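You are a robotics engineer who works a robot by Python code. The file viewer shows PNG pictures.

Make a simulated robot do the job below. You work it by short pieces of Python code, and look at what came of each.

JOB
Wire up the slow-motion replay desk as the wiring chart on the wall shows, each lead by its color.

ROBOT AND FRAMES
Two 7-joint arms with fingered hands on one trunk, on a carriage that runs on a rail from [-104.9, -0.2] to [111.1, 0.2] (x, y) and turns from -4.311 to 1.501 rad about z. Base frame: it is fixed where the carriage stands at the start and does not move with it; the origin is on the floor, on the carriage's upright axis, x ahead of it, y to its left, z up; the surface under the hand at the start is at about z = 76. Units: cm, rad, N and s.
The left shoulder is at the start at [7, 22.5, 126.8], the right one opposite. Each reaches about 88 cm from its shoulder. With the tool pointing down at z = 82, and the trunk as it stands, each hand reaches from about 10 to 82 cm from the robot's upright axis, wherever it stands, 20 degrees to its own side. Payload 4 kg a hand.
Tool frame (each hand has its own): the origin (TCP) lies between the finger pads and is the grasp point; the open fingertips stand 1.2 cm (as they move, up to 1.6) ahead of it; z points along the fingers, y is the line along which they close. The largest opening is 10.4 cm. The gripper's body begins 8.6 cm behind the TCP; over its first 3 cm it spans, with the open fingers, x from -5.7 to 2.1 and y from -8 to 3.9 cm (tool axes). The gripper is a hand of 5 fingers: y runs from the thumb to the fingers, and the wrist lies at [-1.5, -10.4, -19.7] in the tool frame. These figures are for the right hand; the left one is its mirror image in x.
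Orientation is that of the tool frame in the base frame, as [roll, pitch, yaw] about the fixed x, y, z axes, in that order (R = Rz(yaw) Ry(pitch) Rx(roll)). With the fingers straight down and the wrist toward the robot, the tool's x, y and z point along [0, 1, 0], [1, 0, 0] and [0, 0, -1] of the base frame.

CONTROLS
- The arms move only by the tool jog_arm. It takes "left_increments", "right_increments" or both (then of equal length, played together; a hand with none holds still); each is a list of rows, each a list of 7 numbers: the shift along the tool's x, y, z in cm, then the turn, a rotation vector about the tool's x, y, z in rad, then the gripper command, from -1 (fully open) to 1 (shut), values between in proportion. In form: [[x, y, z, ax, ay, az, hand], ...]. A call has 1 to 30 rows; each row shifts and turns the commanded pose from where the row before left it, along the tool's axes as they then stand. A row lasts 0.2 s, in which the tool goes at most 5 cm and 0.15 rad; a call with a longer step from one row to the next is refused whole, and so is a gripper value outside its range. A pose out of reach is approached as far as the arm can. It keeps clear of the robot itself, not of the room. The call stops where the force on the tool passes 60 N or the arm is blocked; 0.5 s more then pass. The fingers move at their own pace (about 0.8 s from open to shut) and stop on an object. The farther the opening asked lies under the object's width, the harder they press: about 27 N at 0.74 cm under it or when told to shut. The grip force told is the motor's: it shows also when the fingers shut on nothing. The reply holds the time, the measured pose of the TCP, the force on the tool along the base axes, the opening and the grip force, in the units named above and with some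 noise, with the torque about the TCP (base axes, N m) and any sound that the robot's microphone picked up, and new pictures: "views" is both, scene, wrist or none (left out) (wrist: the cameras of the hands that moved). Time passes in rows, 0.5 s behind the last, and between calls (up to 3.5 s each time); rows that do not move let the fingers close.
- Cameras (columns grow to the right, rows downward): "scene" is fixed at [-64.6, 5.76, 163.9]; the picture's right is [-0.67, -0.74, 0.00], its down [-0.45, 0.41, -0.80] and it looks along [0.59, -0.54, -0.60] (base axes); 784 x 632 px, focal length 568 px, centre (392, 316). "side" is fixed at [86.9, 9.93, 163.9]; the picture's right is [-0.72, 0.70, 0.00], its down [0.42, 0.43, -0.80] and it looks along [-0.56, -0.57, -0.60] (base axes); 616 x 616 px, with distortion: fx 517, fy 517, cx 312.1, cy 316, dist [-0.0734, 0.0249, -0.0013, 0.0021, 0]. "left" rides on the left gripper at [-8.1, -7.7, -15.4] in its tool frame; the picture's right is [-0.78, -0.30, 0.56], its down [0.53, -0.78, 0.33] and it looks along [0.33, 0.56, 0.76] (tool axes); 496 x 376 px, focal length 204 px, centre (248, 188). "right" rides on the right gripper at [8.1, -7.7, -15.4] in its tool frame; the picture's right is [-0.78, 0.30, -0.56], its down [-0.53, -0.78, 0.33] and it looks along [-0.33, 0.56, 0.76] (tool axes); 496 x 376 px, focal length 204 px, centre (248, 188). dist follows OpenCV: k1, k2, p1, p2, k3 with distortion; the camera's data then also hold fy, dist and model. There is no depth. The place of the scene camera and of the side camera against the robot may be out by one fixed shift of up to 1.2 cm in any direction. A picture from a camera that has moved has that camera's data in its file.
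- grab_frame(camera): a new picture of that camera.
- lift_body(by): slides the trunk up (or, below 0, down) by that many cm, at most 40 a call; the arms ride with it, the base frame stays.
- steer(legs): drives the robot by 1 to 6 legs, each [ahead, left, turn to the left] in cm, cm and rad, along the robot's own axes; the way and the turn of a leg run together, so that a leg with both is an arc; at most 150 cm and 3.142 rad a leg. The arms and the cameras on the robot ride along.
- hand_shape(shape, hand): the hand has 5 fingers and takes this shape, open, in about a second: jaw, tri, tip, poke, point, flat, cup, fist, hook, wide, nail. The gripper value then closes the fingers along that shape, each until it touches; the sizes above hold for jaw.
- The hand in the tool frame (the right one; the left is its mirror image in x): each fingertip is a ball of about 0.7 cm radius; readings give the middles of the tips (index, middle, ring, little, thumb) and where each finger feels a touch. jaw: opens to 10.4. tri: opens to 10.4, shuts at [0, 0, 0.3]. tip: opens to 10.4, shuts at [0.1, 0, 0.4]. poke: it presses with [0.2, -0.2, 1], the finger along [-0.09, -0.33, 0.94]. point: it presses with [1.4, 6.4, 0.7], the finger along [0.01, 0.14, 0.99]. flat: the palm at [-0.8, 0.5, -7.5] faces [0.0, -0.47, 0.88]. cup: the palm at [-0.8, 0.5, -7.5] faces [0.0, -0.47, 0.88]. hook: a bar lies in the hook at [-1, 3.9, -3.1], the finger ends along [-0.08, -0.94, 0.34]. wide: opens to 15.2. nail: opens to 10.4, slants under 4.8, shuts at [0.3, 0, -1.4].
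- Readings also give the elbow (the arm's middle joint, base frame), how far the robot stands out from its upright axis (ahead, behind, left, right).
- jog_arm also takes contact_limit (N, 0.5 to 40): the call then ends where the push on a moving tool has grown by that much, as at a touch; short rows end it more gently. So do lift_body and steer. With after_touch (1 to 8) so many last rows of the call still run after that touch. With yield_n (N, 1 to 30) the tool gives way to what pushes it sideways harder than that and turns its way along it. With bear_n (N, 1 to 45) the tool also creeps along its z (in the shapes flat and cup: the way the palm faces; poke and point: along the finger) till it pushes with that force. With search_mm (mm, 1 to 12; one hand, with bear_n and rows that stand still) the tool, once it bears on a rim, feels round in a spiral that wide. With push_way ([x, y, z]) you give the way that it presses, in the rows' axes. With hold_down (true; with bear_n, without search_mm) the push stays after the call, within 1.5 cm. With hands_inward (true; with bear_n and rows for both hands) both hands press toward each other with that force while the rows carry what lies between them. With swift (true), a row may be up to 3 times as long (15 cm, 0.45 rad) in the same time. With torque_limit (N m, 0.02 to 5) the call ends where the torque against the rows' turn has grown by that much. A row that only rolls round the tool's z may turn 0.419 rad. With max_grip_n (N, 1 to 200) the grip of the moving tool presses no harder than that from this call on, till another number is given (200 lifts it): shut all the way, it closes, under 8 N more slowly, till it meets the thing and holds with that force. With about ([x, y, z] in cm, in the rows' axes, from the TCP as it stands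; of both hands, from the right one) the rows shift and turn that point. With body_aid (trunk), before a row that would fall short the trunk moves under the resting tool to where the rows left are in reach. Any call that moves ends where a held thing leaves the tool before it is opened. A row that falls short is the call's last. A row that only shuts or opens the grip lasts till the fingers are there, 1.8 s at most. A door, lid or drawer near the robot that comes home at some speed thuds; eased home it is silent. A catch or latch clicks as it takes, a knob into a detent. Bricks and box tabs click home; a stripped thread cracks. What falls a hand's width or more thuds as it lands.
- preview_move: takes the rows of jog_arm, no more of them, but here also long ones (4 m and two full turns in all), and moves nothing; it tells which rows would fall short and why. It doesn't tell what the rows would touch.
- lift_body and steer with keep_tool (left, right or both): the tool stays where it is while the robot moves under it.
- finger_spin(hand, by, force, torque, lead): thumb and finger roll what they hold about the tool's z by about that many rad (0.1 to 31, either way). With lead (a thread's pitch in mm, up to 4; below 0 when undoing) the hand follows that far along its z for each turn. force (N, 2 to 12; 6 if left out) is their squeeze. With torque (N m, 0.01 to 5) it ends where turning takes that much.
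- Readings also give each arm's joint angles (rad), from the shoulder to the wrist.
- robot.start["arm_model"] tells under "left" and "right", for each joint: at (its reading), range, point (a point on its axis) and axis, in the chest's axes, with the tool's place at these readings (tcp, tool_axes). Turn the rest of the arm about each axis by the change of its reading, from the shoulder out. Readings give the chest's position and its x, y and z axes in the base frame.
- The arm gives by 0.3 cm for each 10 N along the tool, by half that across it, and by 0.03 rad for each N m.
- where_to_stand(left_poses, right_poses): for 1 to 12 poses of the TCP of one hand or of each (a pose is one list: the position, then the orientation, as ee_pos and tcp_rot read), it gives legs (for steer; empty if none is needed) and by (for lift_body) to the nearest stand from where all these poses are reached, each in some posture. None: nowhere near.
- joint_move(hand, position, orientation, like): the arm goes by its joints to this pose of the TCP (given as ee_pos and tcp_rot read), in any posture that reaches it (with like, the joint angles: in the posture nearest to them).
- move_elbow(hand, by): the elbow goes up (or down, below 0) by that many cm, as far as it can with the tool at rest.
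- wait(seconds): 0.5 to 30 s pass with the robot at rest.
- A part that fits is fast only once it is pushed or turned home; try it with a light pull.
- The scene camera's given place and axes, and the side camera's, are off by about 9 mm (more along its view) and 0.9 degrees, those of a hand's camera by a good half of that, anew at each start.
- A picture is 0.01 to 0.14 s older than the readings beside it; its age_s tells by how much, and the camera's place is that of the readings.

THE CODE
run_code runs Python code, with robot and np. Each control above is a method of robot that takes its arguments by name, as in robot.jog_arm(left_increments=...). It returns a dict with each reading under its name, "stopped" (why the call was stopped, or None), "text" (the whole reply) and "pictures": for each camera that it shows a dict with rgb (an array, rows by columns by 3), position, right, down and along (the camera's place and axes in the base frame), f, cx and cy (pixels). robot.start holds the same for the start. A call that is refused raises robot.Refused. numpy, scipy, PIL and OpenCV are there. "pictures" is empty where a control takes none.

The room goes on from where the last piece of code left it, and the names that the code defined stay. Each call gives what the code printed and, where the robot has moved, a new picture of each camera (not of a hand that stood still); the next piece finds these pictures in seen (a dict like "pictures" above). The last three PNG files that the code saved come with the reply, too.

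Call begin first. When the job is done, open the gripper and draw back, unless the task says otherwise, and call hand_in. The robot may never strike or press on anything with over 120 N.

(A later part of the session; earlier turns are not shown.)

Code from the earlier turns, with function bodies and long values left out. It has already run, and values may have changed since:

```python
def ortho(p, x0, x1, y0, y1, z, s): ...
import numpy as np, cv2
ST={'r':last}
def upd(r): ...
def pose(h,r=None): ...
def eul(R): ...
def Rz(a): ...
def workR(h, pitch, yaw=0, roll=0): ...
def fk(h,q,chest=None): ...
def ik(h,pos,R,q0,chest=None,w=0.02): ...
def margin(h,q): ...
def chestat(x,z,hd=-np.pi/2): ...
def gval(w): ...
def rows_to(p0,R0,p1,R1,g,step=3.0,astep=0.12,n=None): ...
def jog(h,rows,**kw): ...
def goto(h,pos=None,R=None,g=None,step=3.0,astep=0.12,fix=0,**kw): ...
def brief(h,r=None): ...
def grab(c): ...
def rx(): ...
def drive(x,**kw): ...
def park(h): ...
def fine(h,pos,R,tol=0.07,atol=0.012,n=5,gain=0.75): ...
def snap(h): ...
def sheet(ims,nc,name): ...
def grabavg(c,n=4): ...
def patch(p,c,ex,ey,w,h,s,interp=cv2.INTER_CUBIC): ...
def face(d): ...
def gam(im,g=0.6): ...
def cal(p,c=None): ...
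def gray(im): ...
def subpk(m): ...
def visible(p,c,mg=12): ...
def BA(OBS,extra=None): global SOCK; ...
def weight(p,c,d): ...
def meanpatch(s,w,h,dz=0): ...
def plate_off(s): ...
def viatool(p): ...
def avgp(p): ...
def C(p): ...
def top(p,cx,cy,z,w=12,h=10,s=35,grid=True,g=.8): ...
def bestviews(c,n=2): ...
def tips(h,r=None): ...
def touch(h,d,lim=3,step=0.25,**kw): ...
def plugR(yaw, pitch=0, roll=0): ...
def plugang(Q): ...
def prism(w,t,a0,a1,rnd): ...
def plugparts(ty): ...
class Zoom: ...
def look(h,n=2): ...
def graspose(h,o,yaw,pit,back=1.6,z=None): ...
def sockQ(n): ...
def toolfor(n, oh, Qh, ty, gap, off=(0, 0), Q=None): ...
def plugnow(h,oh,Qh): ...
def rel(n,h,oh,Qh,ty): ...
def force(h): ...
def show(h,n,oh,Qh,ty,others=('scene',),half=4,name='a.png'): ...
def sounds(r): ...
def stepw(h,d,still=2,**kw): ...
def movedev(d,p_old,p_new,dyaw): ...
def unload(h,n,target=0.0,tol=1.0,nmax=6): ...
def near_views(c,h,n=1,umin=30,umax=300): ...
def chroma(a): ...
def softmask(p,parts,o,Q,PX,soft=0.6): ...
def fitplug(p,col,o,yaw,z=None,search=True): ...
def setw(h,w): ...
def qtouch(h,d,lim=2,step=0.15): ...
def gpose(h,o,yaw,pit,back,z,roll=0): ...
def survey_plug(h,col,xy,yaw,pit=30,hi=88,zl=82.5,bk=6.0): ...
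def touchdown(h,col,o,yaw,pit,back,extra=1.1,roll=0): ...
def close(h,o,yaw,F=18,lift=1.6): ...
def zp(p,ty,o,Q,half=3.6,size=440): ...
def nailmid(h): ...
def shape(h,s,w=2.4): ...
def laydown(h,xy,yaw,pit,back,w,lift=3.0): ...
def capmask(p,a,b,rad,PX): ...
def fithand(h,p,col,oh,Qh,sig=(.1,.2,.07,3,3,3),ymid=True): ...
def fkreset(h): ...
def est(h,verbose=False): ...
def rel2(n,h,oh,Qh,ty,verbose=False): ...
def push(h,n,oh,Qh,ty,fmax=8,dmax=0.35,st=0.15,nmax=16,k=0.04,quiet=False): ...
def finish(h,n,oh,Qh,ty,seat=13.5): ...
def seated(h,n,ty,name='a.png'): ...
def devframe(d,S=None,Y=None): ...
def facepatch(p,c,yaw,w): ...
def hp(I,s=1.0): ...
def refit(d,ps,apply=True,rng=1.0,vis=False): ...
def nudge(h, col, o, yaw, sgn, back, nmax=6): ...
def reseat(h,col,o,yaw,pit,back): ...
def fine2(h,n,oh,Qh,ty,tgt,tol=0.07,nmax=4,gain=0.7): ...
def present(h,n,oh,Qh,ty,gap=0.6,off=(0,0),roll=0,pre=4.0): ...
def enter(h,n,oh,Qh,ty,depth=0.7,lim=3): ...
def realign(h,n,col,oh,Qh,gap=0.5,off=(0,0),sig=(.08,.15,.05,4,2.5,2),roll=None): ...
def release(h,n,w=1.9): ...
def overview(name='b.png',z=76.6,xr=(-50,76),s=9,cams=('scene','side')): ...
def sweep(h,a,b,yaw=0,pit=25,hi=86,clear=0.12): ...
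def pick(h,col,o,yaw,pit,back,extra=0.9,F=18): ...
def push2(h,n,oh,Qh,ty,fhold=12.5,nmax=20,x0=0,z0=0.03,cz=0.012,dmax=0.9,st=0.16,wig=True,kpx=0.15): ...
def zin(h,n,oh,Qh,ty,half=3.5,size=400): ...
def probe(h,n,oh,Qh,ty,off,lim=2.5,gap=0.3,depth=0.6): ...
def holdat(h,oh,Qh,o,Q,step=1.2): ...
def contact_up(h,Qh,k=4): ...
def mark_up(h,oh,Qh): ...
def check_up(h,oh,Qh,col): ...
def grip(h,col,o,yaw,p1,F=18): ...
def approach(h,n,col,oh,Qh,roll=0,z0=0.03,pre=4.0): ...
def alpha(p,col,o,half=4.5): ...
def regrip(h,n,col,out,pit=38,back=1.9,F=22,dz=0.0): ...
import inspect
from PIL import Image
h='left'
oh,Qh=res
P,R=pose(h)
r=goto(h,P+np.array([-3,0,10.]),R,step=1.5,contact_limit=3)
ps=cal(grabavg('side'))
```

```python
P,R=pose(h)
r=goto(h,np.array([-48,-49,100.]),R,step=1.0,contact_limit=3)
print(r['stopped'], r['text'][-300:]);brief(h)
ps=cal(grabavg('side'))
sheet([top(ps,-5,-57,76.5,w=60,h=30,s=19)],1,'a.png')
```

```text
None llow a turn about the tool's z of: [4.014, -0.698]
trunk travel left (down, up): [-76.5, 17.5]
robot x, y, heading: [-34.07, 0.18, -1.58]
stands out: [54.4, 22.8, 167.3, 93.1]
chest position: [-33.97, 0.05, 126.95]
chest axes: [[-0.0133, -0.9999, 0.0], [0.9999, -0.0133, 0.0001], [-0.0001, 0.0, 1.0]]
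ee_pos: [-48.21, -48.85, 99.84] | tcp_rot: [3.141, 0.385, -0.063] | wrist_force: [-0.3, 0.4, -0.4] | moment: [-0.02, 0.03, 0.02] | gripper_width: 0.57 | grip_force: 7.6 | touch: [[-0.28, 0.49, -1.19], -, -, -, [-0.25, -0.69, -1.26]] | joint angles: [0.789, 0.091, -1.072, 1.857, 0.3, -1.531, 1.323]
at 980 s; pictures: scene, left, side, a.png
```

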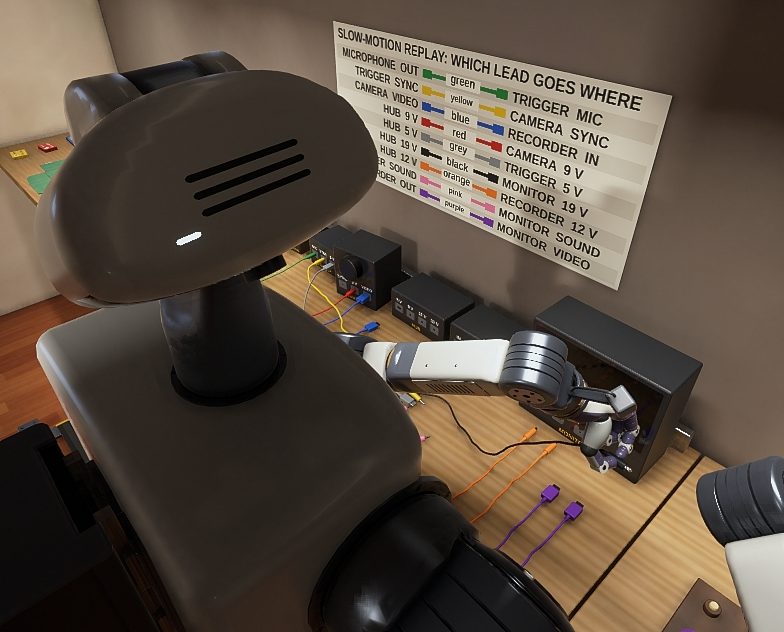

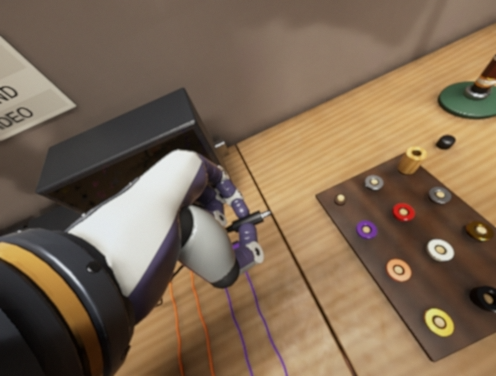

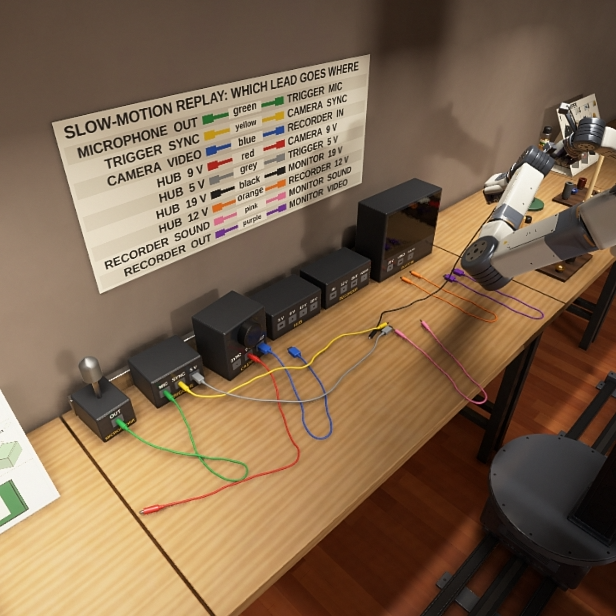

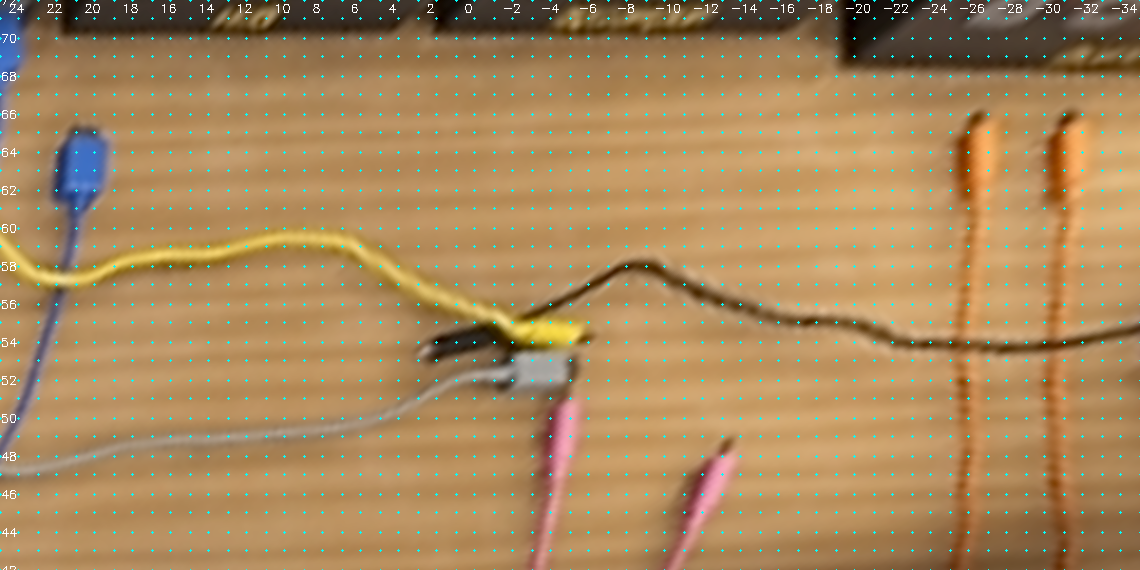

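```python
r=robot.lift_body(by=15,contact_limit=3);print(r['stopped'])
print([l for l in r['text'].split('\n') if 'ee_pos' in l or 'trunk' in l])
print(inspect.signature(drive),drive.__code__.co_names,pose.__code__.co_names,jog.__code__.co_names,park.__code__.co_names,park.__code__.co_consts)
ps=cal(grabavg('side'))
sheet([top(ps,-15,-57,76.5,w=60,h=30,s=19)],1,'a.png')
```

```text
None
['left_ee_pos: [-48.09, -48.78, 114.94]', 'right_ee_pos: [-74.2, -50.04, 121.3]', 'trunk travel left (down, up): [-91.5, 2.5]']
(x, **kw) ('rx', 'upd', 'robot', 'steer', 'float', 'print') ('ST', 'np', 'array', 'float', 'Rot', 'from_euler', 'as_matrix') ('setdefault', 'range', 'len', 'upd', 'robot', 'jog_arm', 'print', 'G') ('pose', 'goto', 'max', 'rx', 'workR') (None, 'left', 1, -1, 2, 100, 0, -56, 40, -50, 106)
at 990 s; pictures: scene, right, left, side, a.png
```

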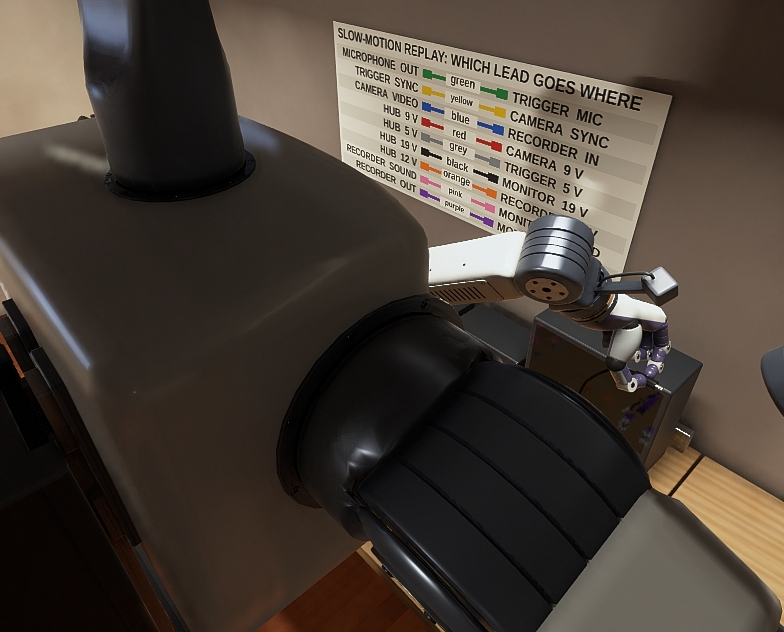

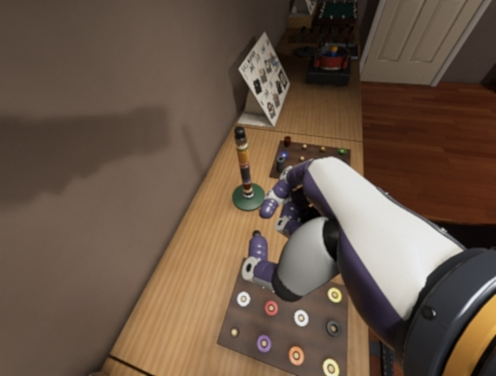

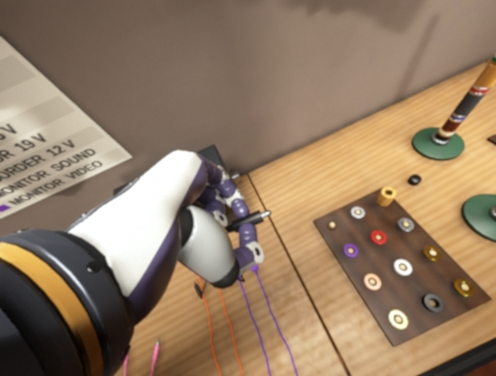

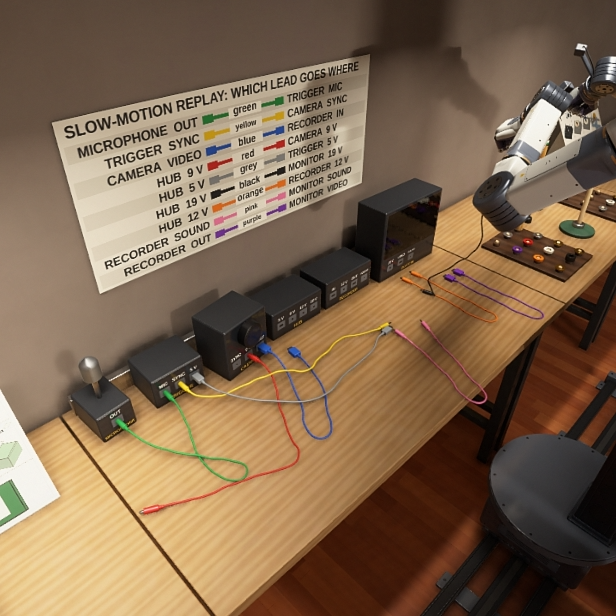

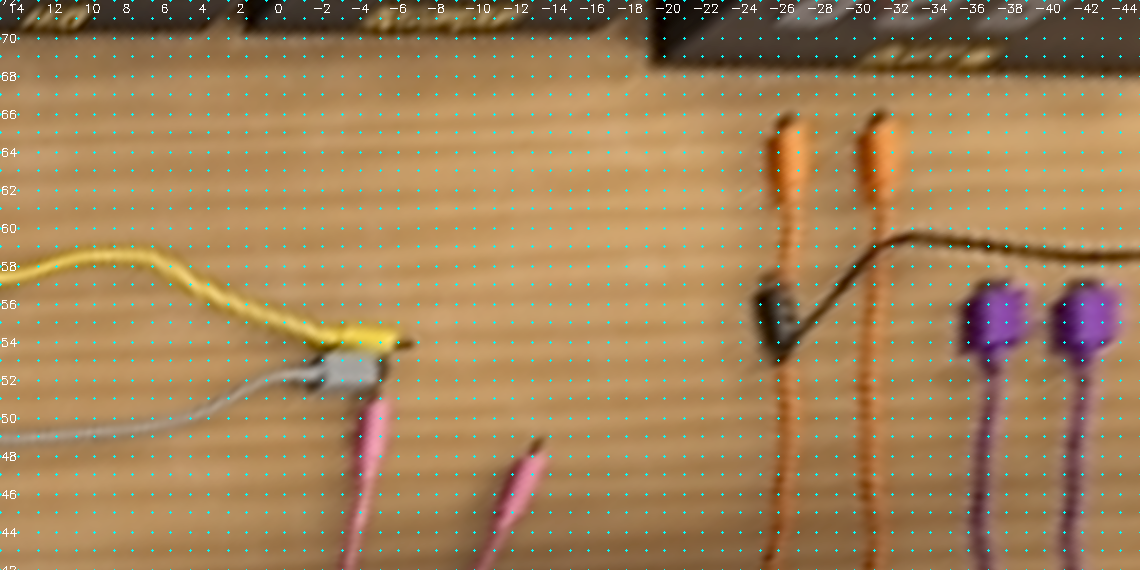

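```python
upd(r)
P,R=pose(h)
r=goto(h,np.array([-38,-52,128.]),R,step=1.0,contact_limit=3)
print(r['stopped']);brief(h)
print([l for l in r['text'].split('\n') if 'elbow' in l or 'trunk' in l])
ps=cal(grabavg('side'))
Image.fromarray(ps['rgb'][120:360,340:616].astype(np.uint8)).resize((1104,960),Image.BICUBIC).save('a.png')
```

```text
None
ee_pos: [-37.98, -51.97, 127.88] | tcp_rot: [3.141, 0.385, -0.061] | wrist_force: [-0.1, -0.1, -0.5] | moment: [-0.01, 0.04, 0.0] | gripper_width: 0.57 | grip_force: 8.1 | touch: [[-0.19, 0.42, -1.06], -, -, -, [-0.26, -0.75, -1.26]] | joint angles: [1.014, 0.271, -0.824, 2.005, 0.663, -1.721, 1.237]
['left_elbow: [-4.33, -36.09, 125.55]', 'right_elbow: [-85.23, -14.47, 124.97]', 'trunk travel left (down, up): [-91.5, 2.5]']
at 997 s; pictures: scene, left, side, a.png
```

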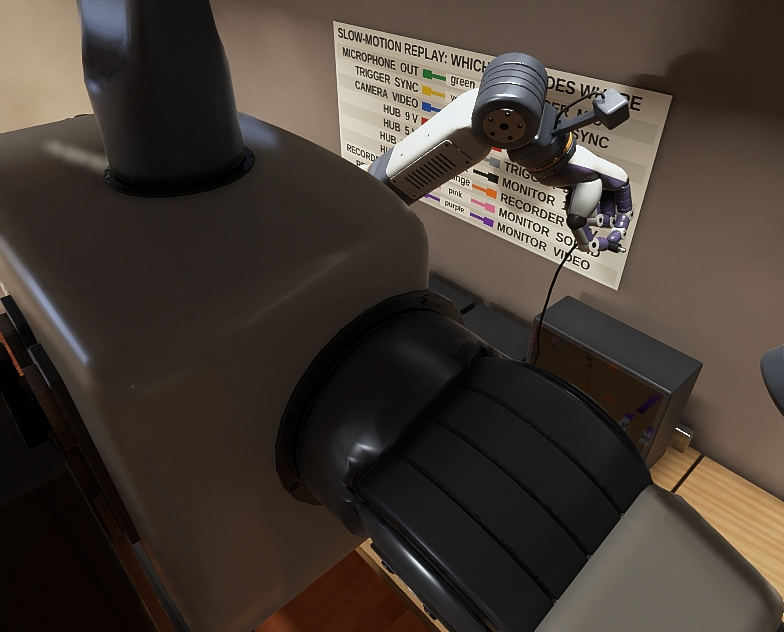

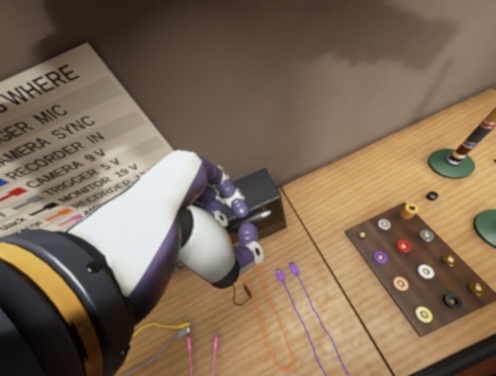

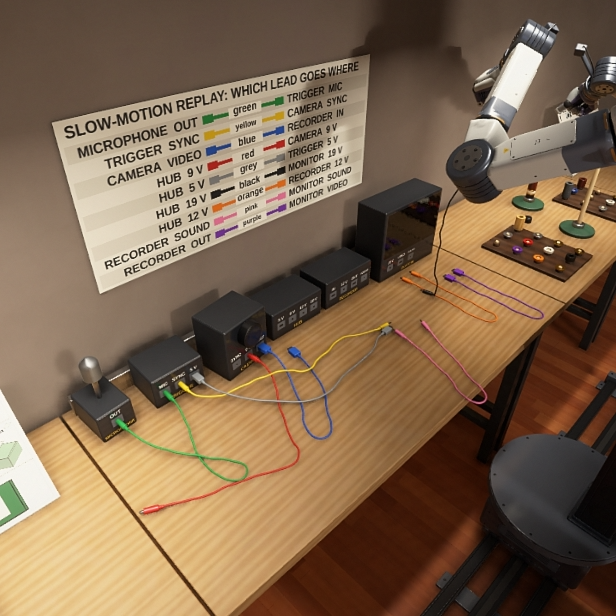

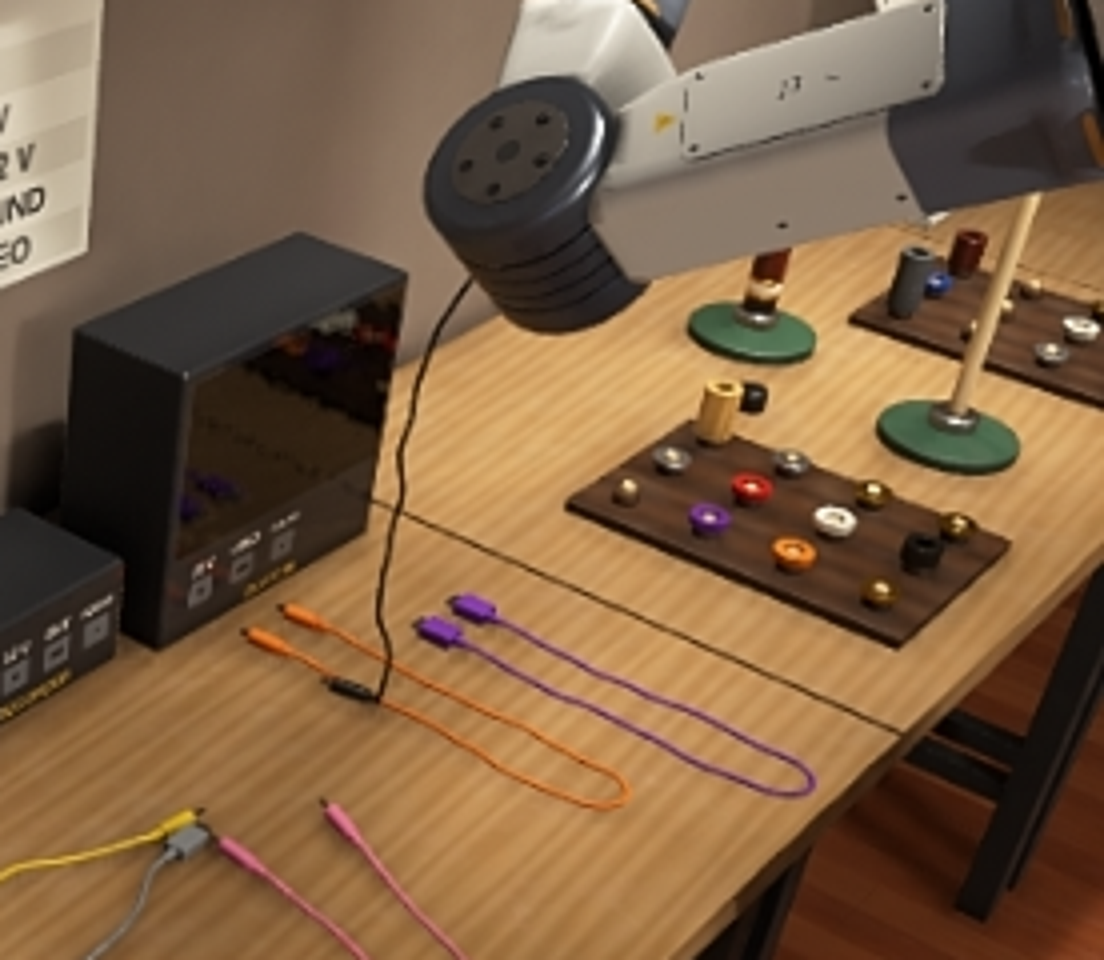

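```python
print([(round(j['range'][0],2),round(j['range'][1],2)) for j in robot.start['arm_model']['left']['joints']] if 'joints' in robot.start['arm_model']['left'] else robot.start['arm_model']['left'].keys())
P,R=pose(h)
r=goto(h,np.array([-38,-54,137.]),R,step=1.0,contact_limit=3)
print(r['stopped']);brief(h)
ps=cal(grabavg('side'))
Image.fromarray(ps['rgb'][180:360,360:580].astype(np.uint8)).resize((880,720),Image.BICUBIC).save('a.png')
```

```text
dict_keys(['at', 'range', 'point', 'axis', 'slides', 'tcp', 'tool_axes'])
None
ee_pos: [-37.94, -54.15, 137.27] | tcp_rot: [3.139, 0.385, -0.064] | wrist_force: [0.5, 0.5, -0.9] | moment: [-0.01, -0.03, -0.01] | gripper_width: 0.57 | grip_force: 8.1 | touch: [[-0.21, 0.36, -1.2], -, -, -, [-0.27, -0.72, -1.26]] | joint angles: [1.267, 0.239, -0.785, 1.864, 0.846, -1.785, 1.243]
at 1002 s; pictures: scene, left, side, a.png
```

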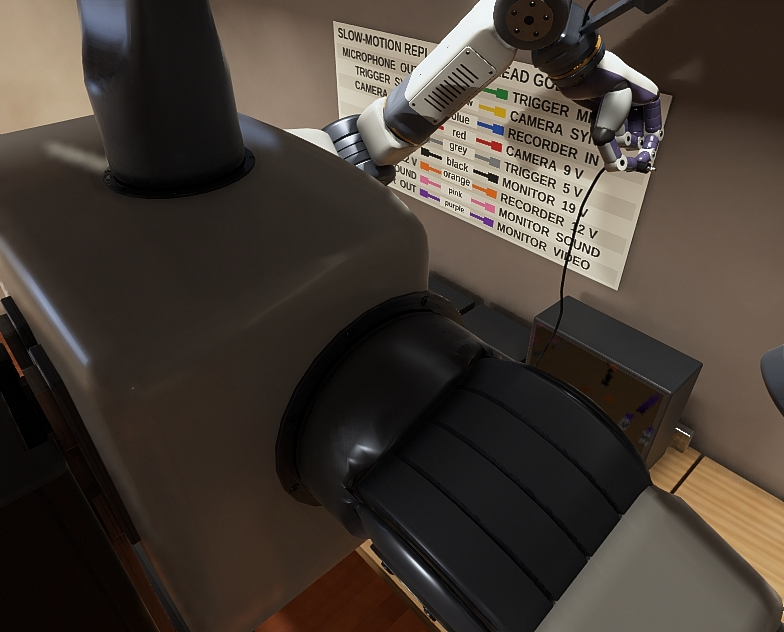

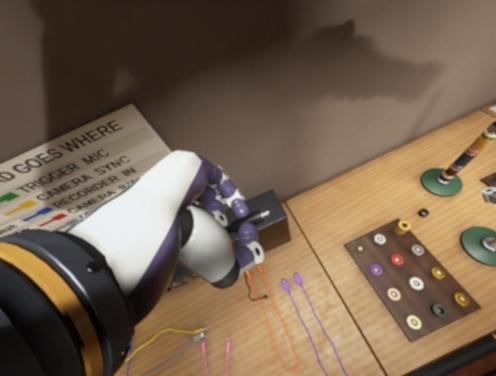

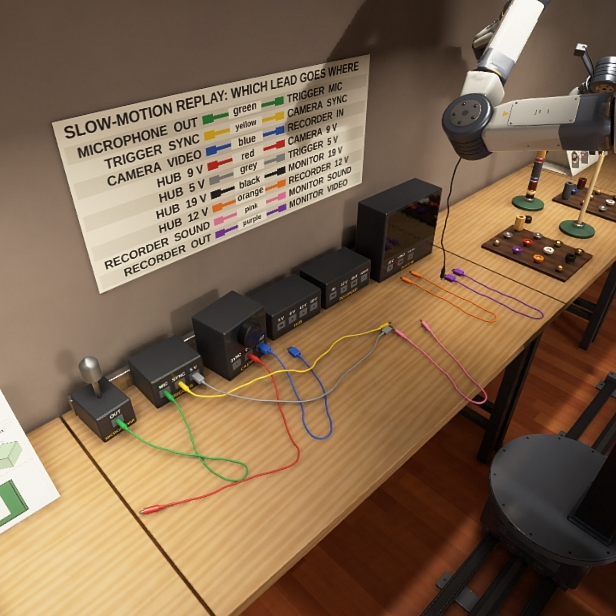

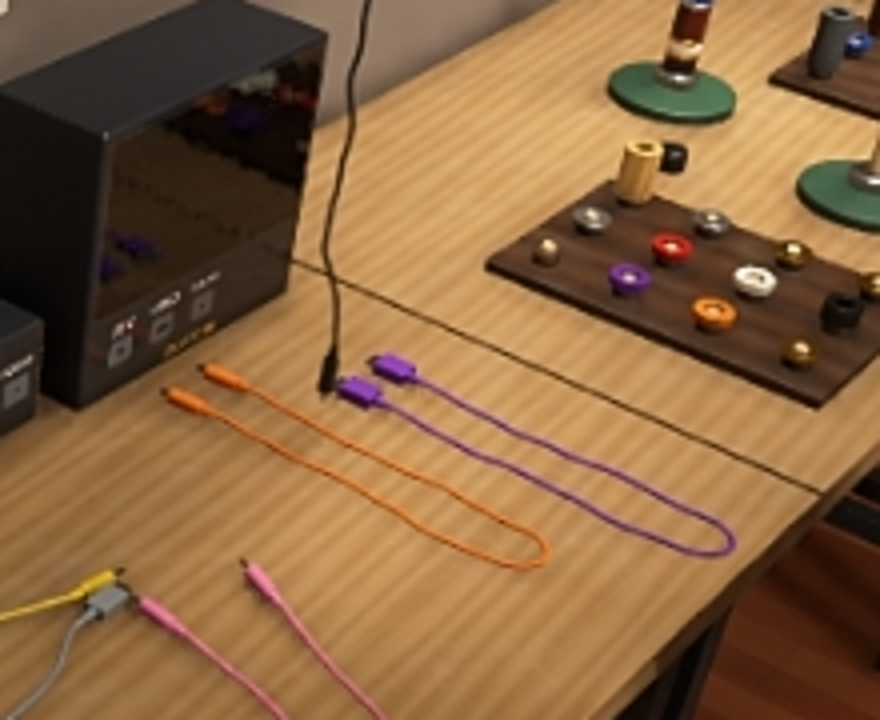

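```python
P,R=pose(h)
r=goto(h,np.array([-46,-58,138.]),R,step=0.8,contact_limit=3)
r=drive(-44,contact_limit=3);print(r['stopped'],rx())
P,R=pose(h)
r=goto(h,np.array([-56,-63,138.]),R,step=0.6,contact_limit=3)
upd(robot.wait(seconds=2))
brief(h)
r=goto(h,np.array([-56,-62,133.]),R,step=0.8,contact_limit=3)
r=goto(h,np.array([-56,-52,125.]),R,step=1.0,contact_limit=3)
brief(h)
ps=cal(grabavg('side'))
Image.fromarray(ps['rgb'][180:360,360:580].astype(np.uint8)).resize((880,720),Image.BICUBIC).save('a.png')
```

```text
goto off by 0.47 0.002
None -43.41
ee_pos: [-55.75, -62.98, 138.15] | tcp_rot: [-3.141, 0.386, -0.061] | wrist_force: [-0.6, -0.1, 0.1] | mean force: [0.06, -0.1, -0.12] | moment: [-0.02, 0.01, -0.01] | gripper_width: 0.57 | grip_force: 8.0 | touch: [[-0.18, 0.43, -1.07], -, -, -, [-0.35, -0.73, -1.2]] | joint angles: [1.473, 0.066, -0.997, 1.36, 0.887, -1.492, 1.175]
ee_pos: [-55.93, -51.84, 124.97] | tcp_rot: [3.14, 0.386, -0.061] | wrist_force: [-0.6, 1.0, 0.7] | moment: [-0.02, 0.0, -0.01] | gripper_width: 0.57 | grip_force: 8.4 | touch: [[-0.2, 0.44, -1.06], -, -, -, [-0.41, -0.67, -1.33]] | joint angles: [1.196, 0.188, -1.166, 1.852, 0.672, -1.534, 1.492]
at 1024 s; pictures: scene, right, left, side, a.png
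```

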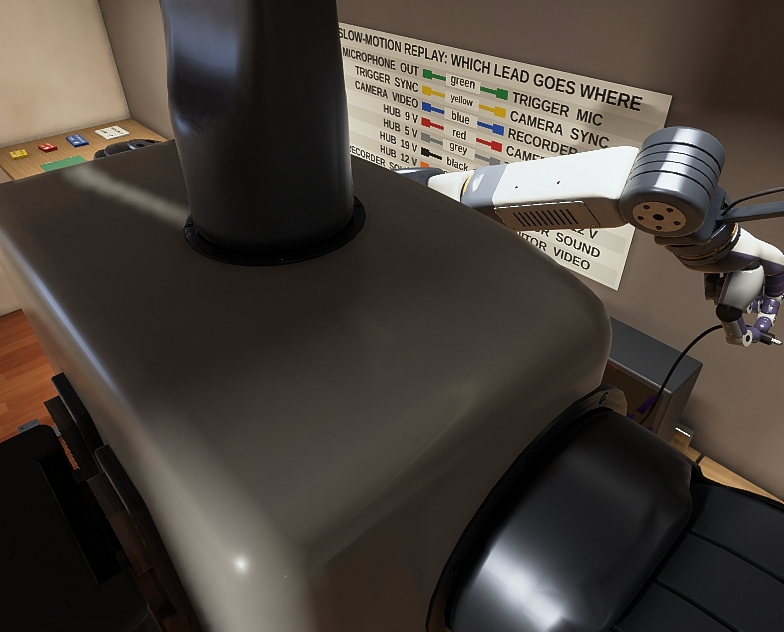

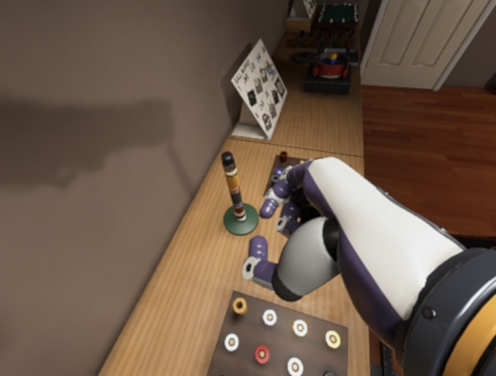

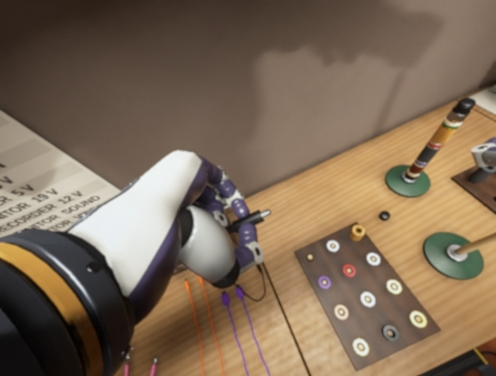

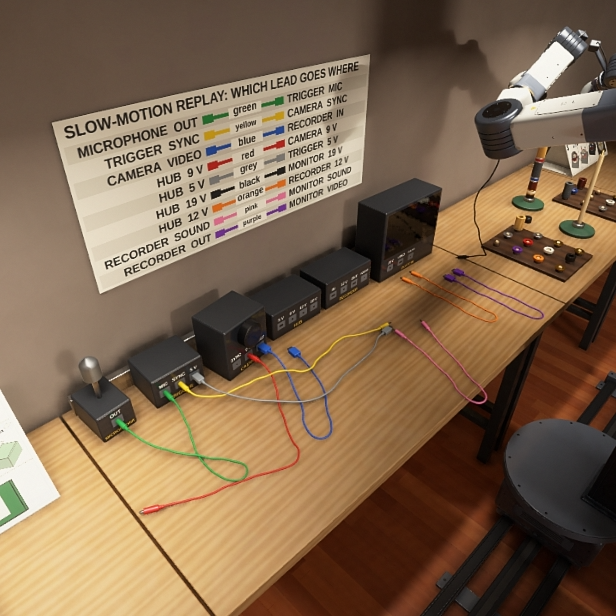

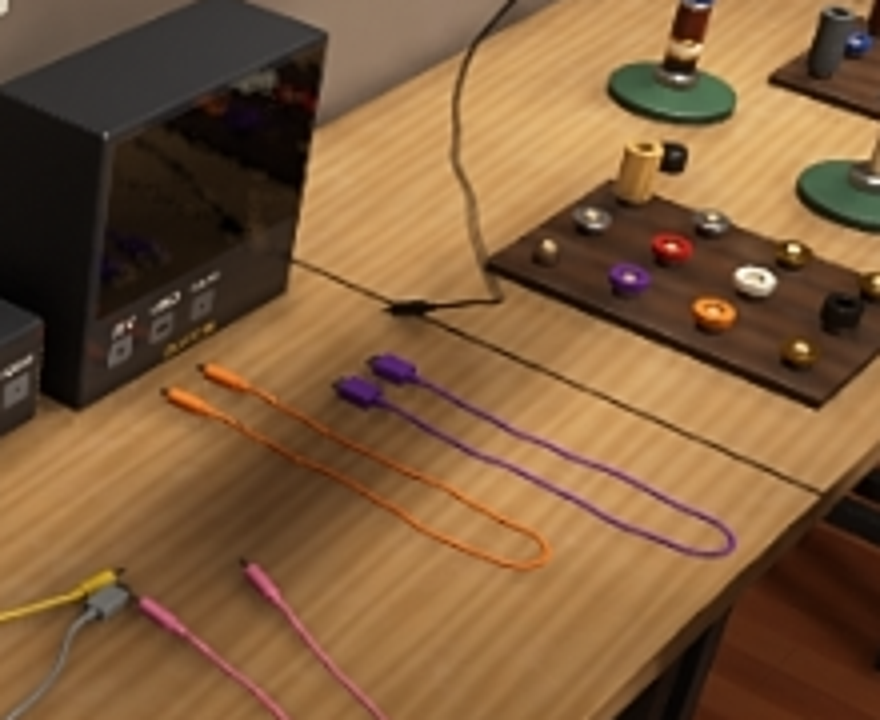

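```python
P,R=pose(h)
for k in range(3):
    upd(robot.lift_body(by=-5,contact_limit=3))
    P,R=pose(h)
    r=goto(h,P+np.array([-0.5,5,0.]),R,step=1.2,contact_limit=3)
brief(h)
r=goto(h,np.array([-55,-35,103.]),R,step=1.0,contact_limit=3)
brief(h)
ps=cal(grabavg('side'))
Image.fromarray(ps['rgb'][180:360,380:600].astype(np.uint8)).resize((880,720),Image.BICUBIC).save('a.png')
```

```text
ee_pos: [-57.39, -36.74, 110.32] | tcp_rot: [3.135, 0.379, -0.062] | wrist_force: [0.3, 0.2, 0.8] | moment: [0.02, -0.01, 0.01] | gripper_width: 0.55 | grip_force: 7.9 | touch: [[-0.11, 0.39, -1.09], -, -, -, [-0.29, -0.68, -1.18]] | joint angles: [1.37, 0.101, -1.426, 2.211, 0.728, -1.738, 2.012]
ee_pos: [-54.98, -34.87, 103.01] | tcp_rot: [3.134, 0.381, -0.064] | wrist_force: [0.2, 0.2, -0.1] | moment: [0.0, 0.0, 0.02] | gripper_width: 0.54 | grip_force: 7.8 | touch: [[-0.22, 0.4, -1.0], -, -, -, [-0.35, -0.67, -1.28]] | joint angles: [1.267, 0.18, -1.609, 2.29, 0.538, -1.681, 2.086]
at 1047 s; pictures: scene, right, left, side, a.png
```

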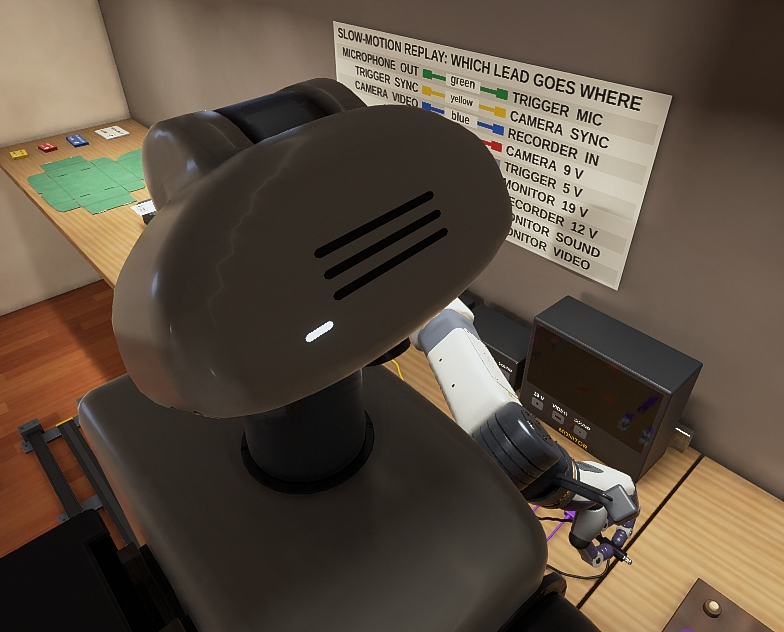

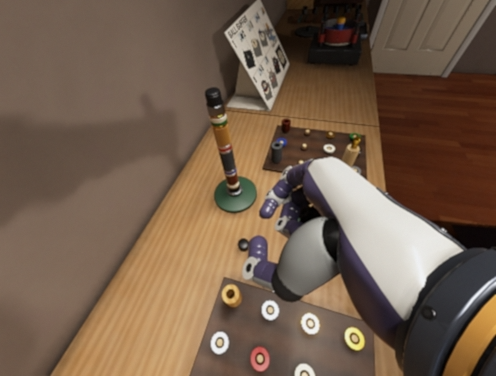

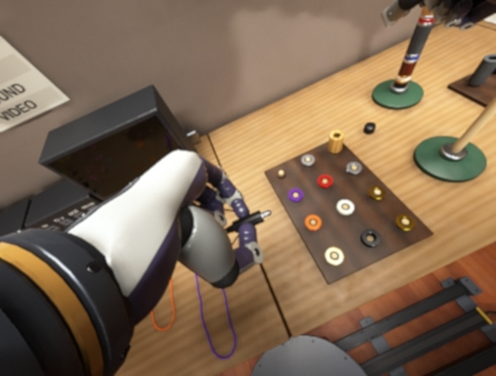

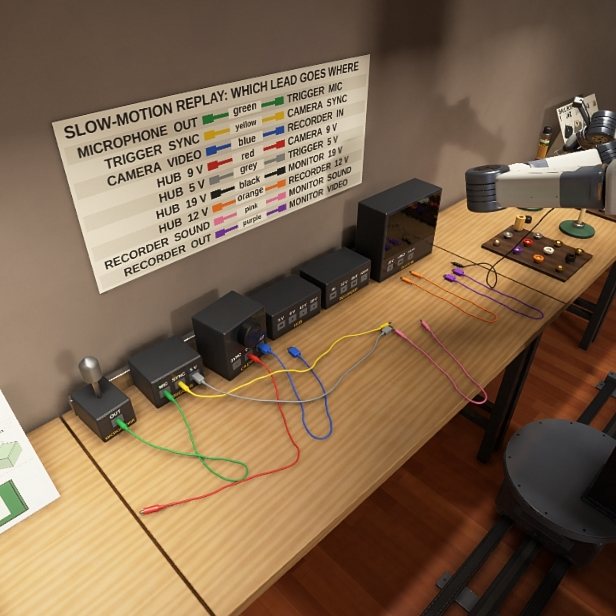

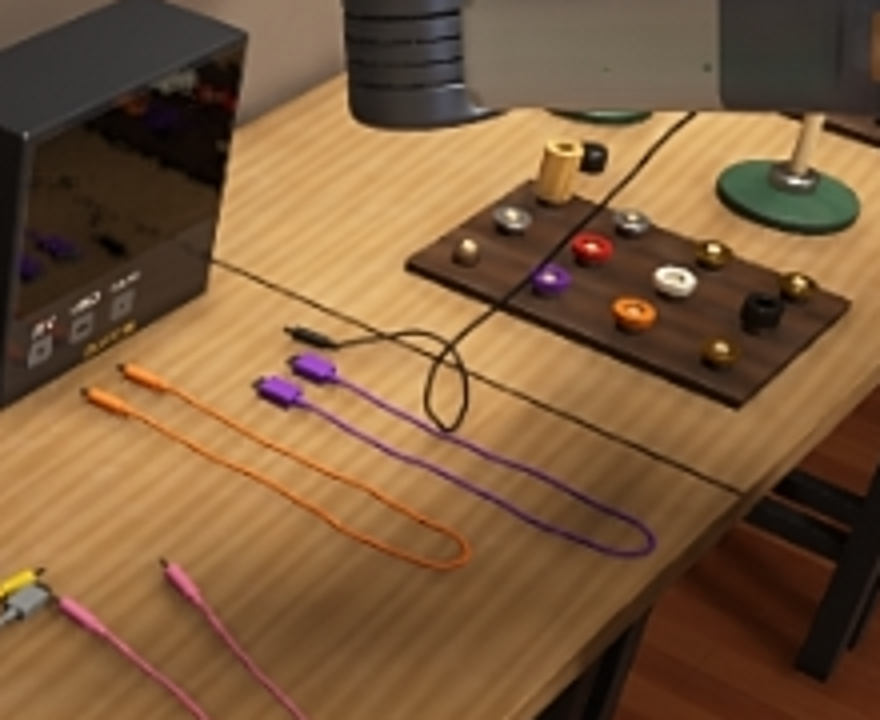

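```python
P,R=pose(h)
r=goto(h,np.array([-55,-36,93.]),workR(h,22,-70),step=1.0,contact_limit=3)
r=goto(h,np.array([-55,-46,83.]),workR(h,22,-45),step=1.0,contact_limit=3)
brief(h)
ps=cal(grabavg('side'))
Image.fromarray(ps['rgb'][180:360,380:600].astype(np.uint8)).resize((880,720),Image.BICUBIC).save('a.png')
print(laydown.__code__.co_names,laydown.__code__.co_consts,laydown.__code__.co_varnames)
```

```text
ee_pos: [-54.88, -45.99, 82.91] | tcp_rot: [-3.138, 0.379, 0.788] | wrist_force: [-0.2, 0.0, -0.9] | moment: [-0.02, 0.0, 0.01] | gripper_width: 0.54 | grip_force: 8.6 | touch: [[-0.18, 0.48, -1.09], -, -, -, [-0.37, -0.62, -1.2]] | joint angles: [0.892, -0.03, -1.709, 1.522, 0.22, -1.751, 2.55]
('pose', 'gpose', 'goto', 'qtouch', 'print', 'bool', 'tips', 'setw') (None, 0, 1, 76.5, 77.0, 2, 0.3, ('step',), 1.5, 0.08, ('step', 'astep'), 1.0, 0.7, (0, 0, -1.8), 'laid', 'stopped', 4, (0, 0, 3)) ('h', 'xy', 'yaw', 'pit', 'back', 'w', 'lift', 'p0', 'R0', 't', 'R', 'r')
at 1061 s; pictures: scene, left, side, a.png
```

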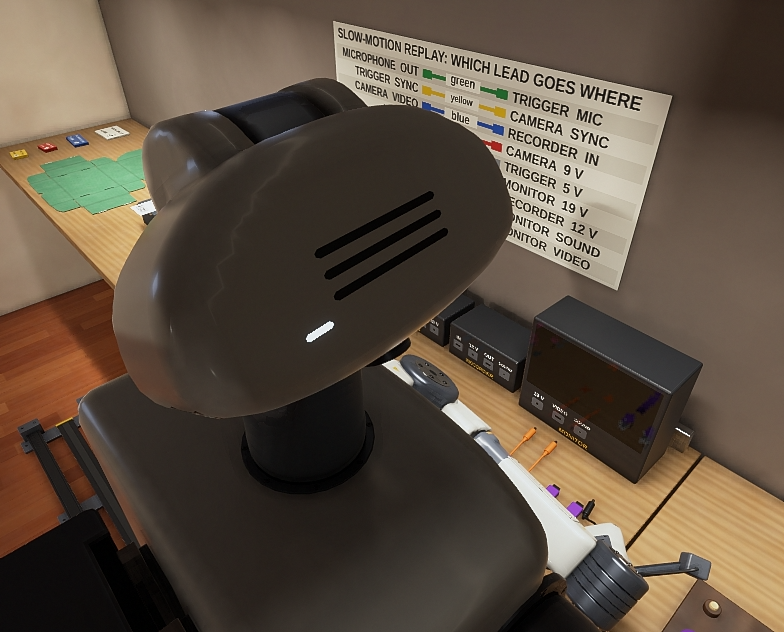

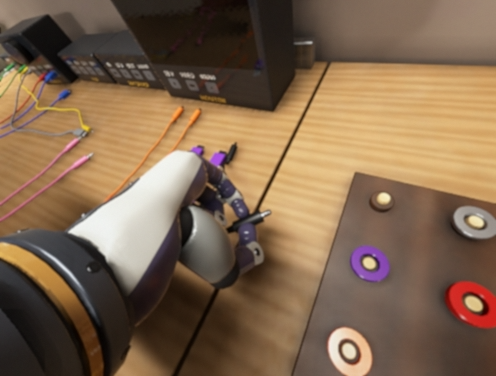

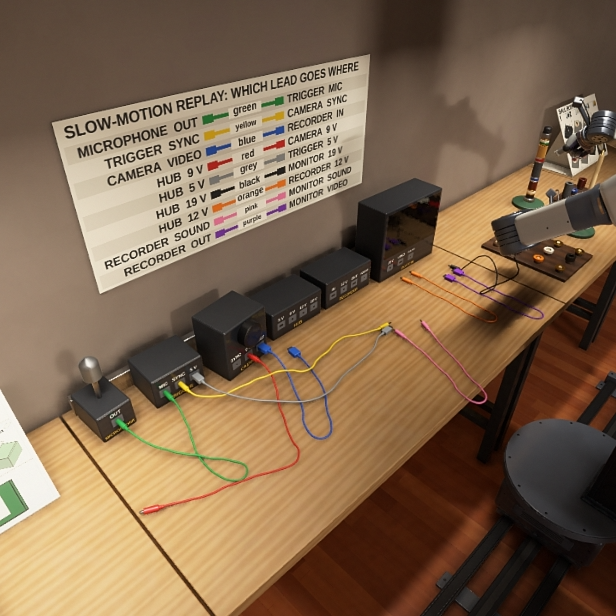

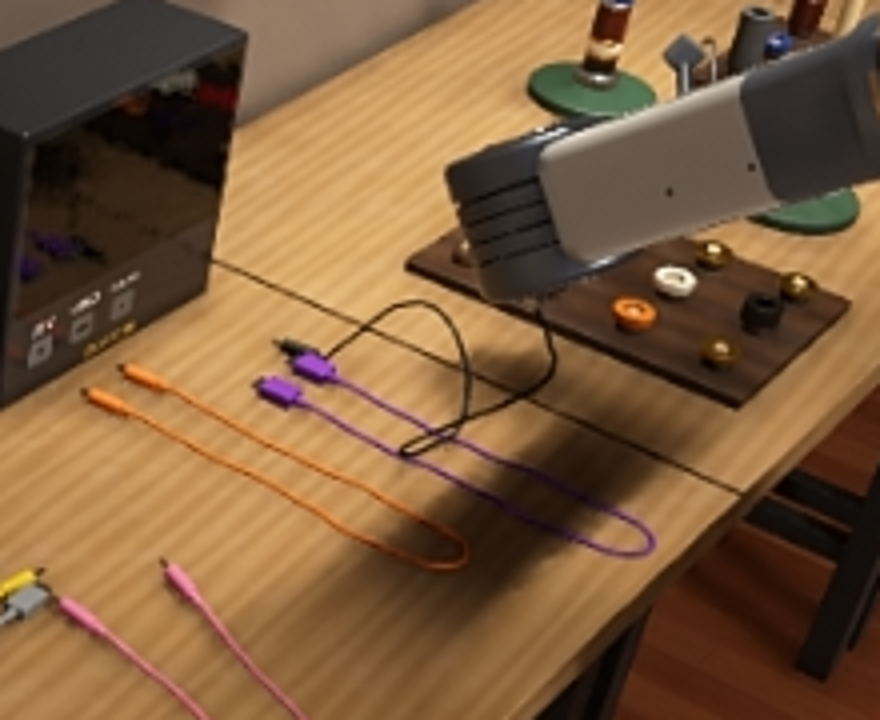

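```python
print(ST.keys() if isinstance(ST,dict) else type(ST))
print(ST.get('left_elbow'))
o,Q=plugnow(h,oh,Qh) if True else None
print(o, oh)
P,R=pose(h)
r=goto(h,np.array([-54.5,-47,78.6]),R,step=0.8,contact_limit=3)
print(r['stopped'],r.get('left_elbow'),tips(h))
r=qtouch(h,(0,0,-2.0),2,0.15) 
print(r['stopped'],tips(h));brief(h)
```

```text
dict_keys(['r'])
None
[-55.82 -46.61  84.13] [-1.48 -0.23 -0.72]
None [-24.94, -30.82, 102.83] [[-54.02 -47.28  80.03]
 [-52.71 -44.66  83.84]
 [-51.59 -43.27  83.72]
 [-50.69 -42.22  83.76]
 [-55.35 -45.8   80.13]]
None [[-53.89 -47.31  78.14]
 [-52.57 -44.69  81.95]
 [-51.45 -43.3   81.83]
 [-50.56 -42.24  81.86]
 [-55.21 -45.84  78.24]]
ee_pos: [-54.5, -46.92, 76.78] | tcp_rot: [-3.14, 0.381, 0.787] | wrist_force: [-0.8, 0.8, -0.4] | moment: [0.02, -0.01, -0.01] | gripper_width: 0.54 | grip_force: 8.1 | touch: [[-0.2, 0.43, -1.16], -, -, -, [-0.27, -0.68, -1.18]] | joint angles: [0.709, -0.038, -1.609, 1.332, 0.014, -1.595, 2.45]
at 1066 s; pictures: scene, left, side
```

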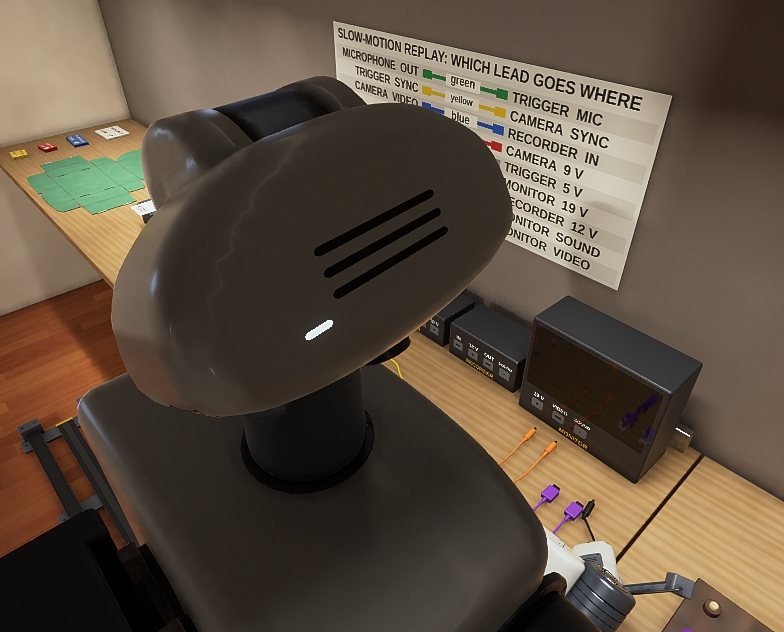

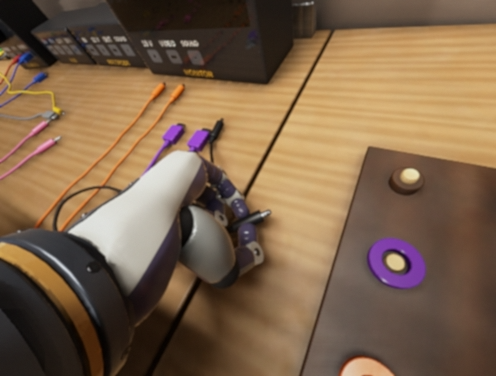

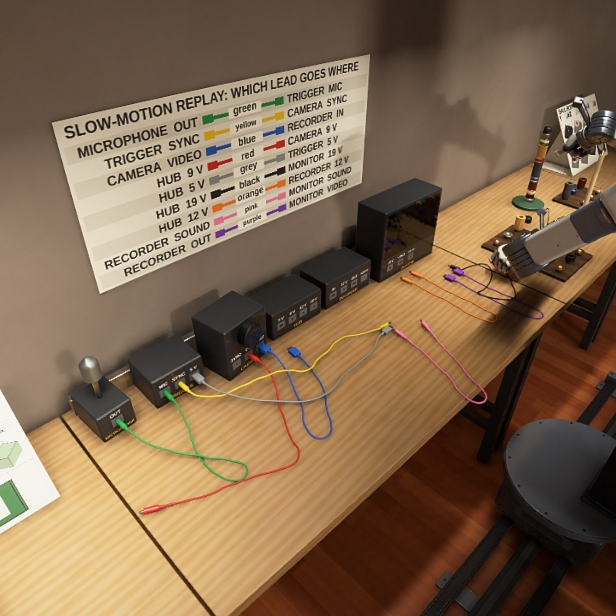

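```python
r=qtouch(h,(0,0,-1.8),2,0.15) 
print(r['stopped'],tips(h)[[0,4]])
setw(h,2.0)
stepw(h,(0,0,3))
P,R=pose(h)
goto(h,np.array([-52,-48,92.]),R,step=2)
p=look(h)
goto(h,np.array([-35,-50,102.]),workR(h,22,-45))
drive(-30)
park('left')
overview(xr=(-62,40),s=11,cams=('side',))
```

```text
stopped in row 10 (left hand): the force on the tool changed by as much as was asked; the commanded pose now lies on the row's line, as far along as the tool got [[-53.99 -47.49  77.06]
 [-55.38 -46.02  77.13]]
at 1080 s; pictures: scene, right, left, side, b.png
```

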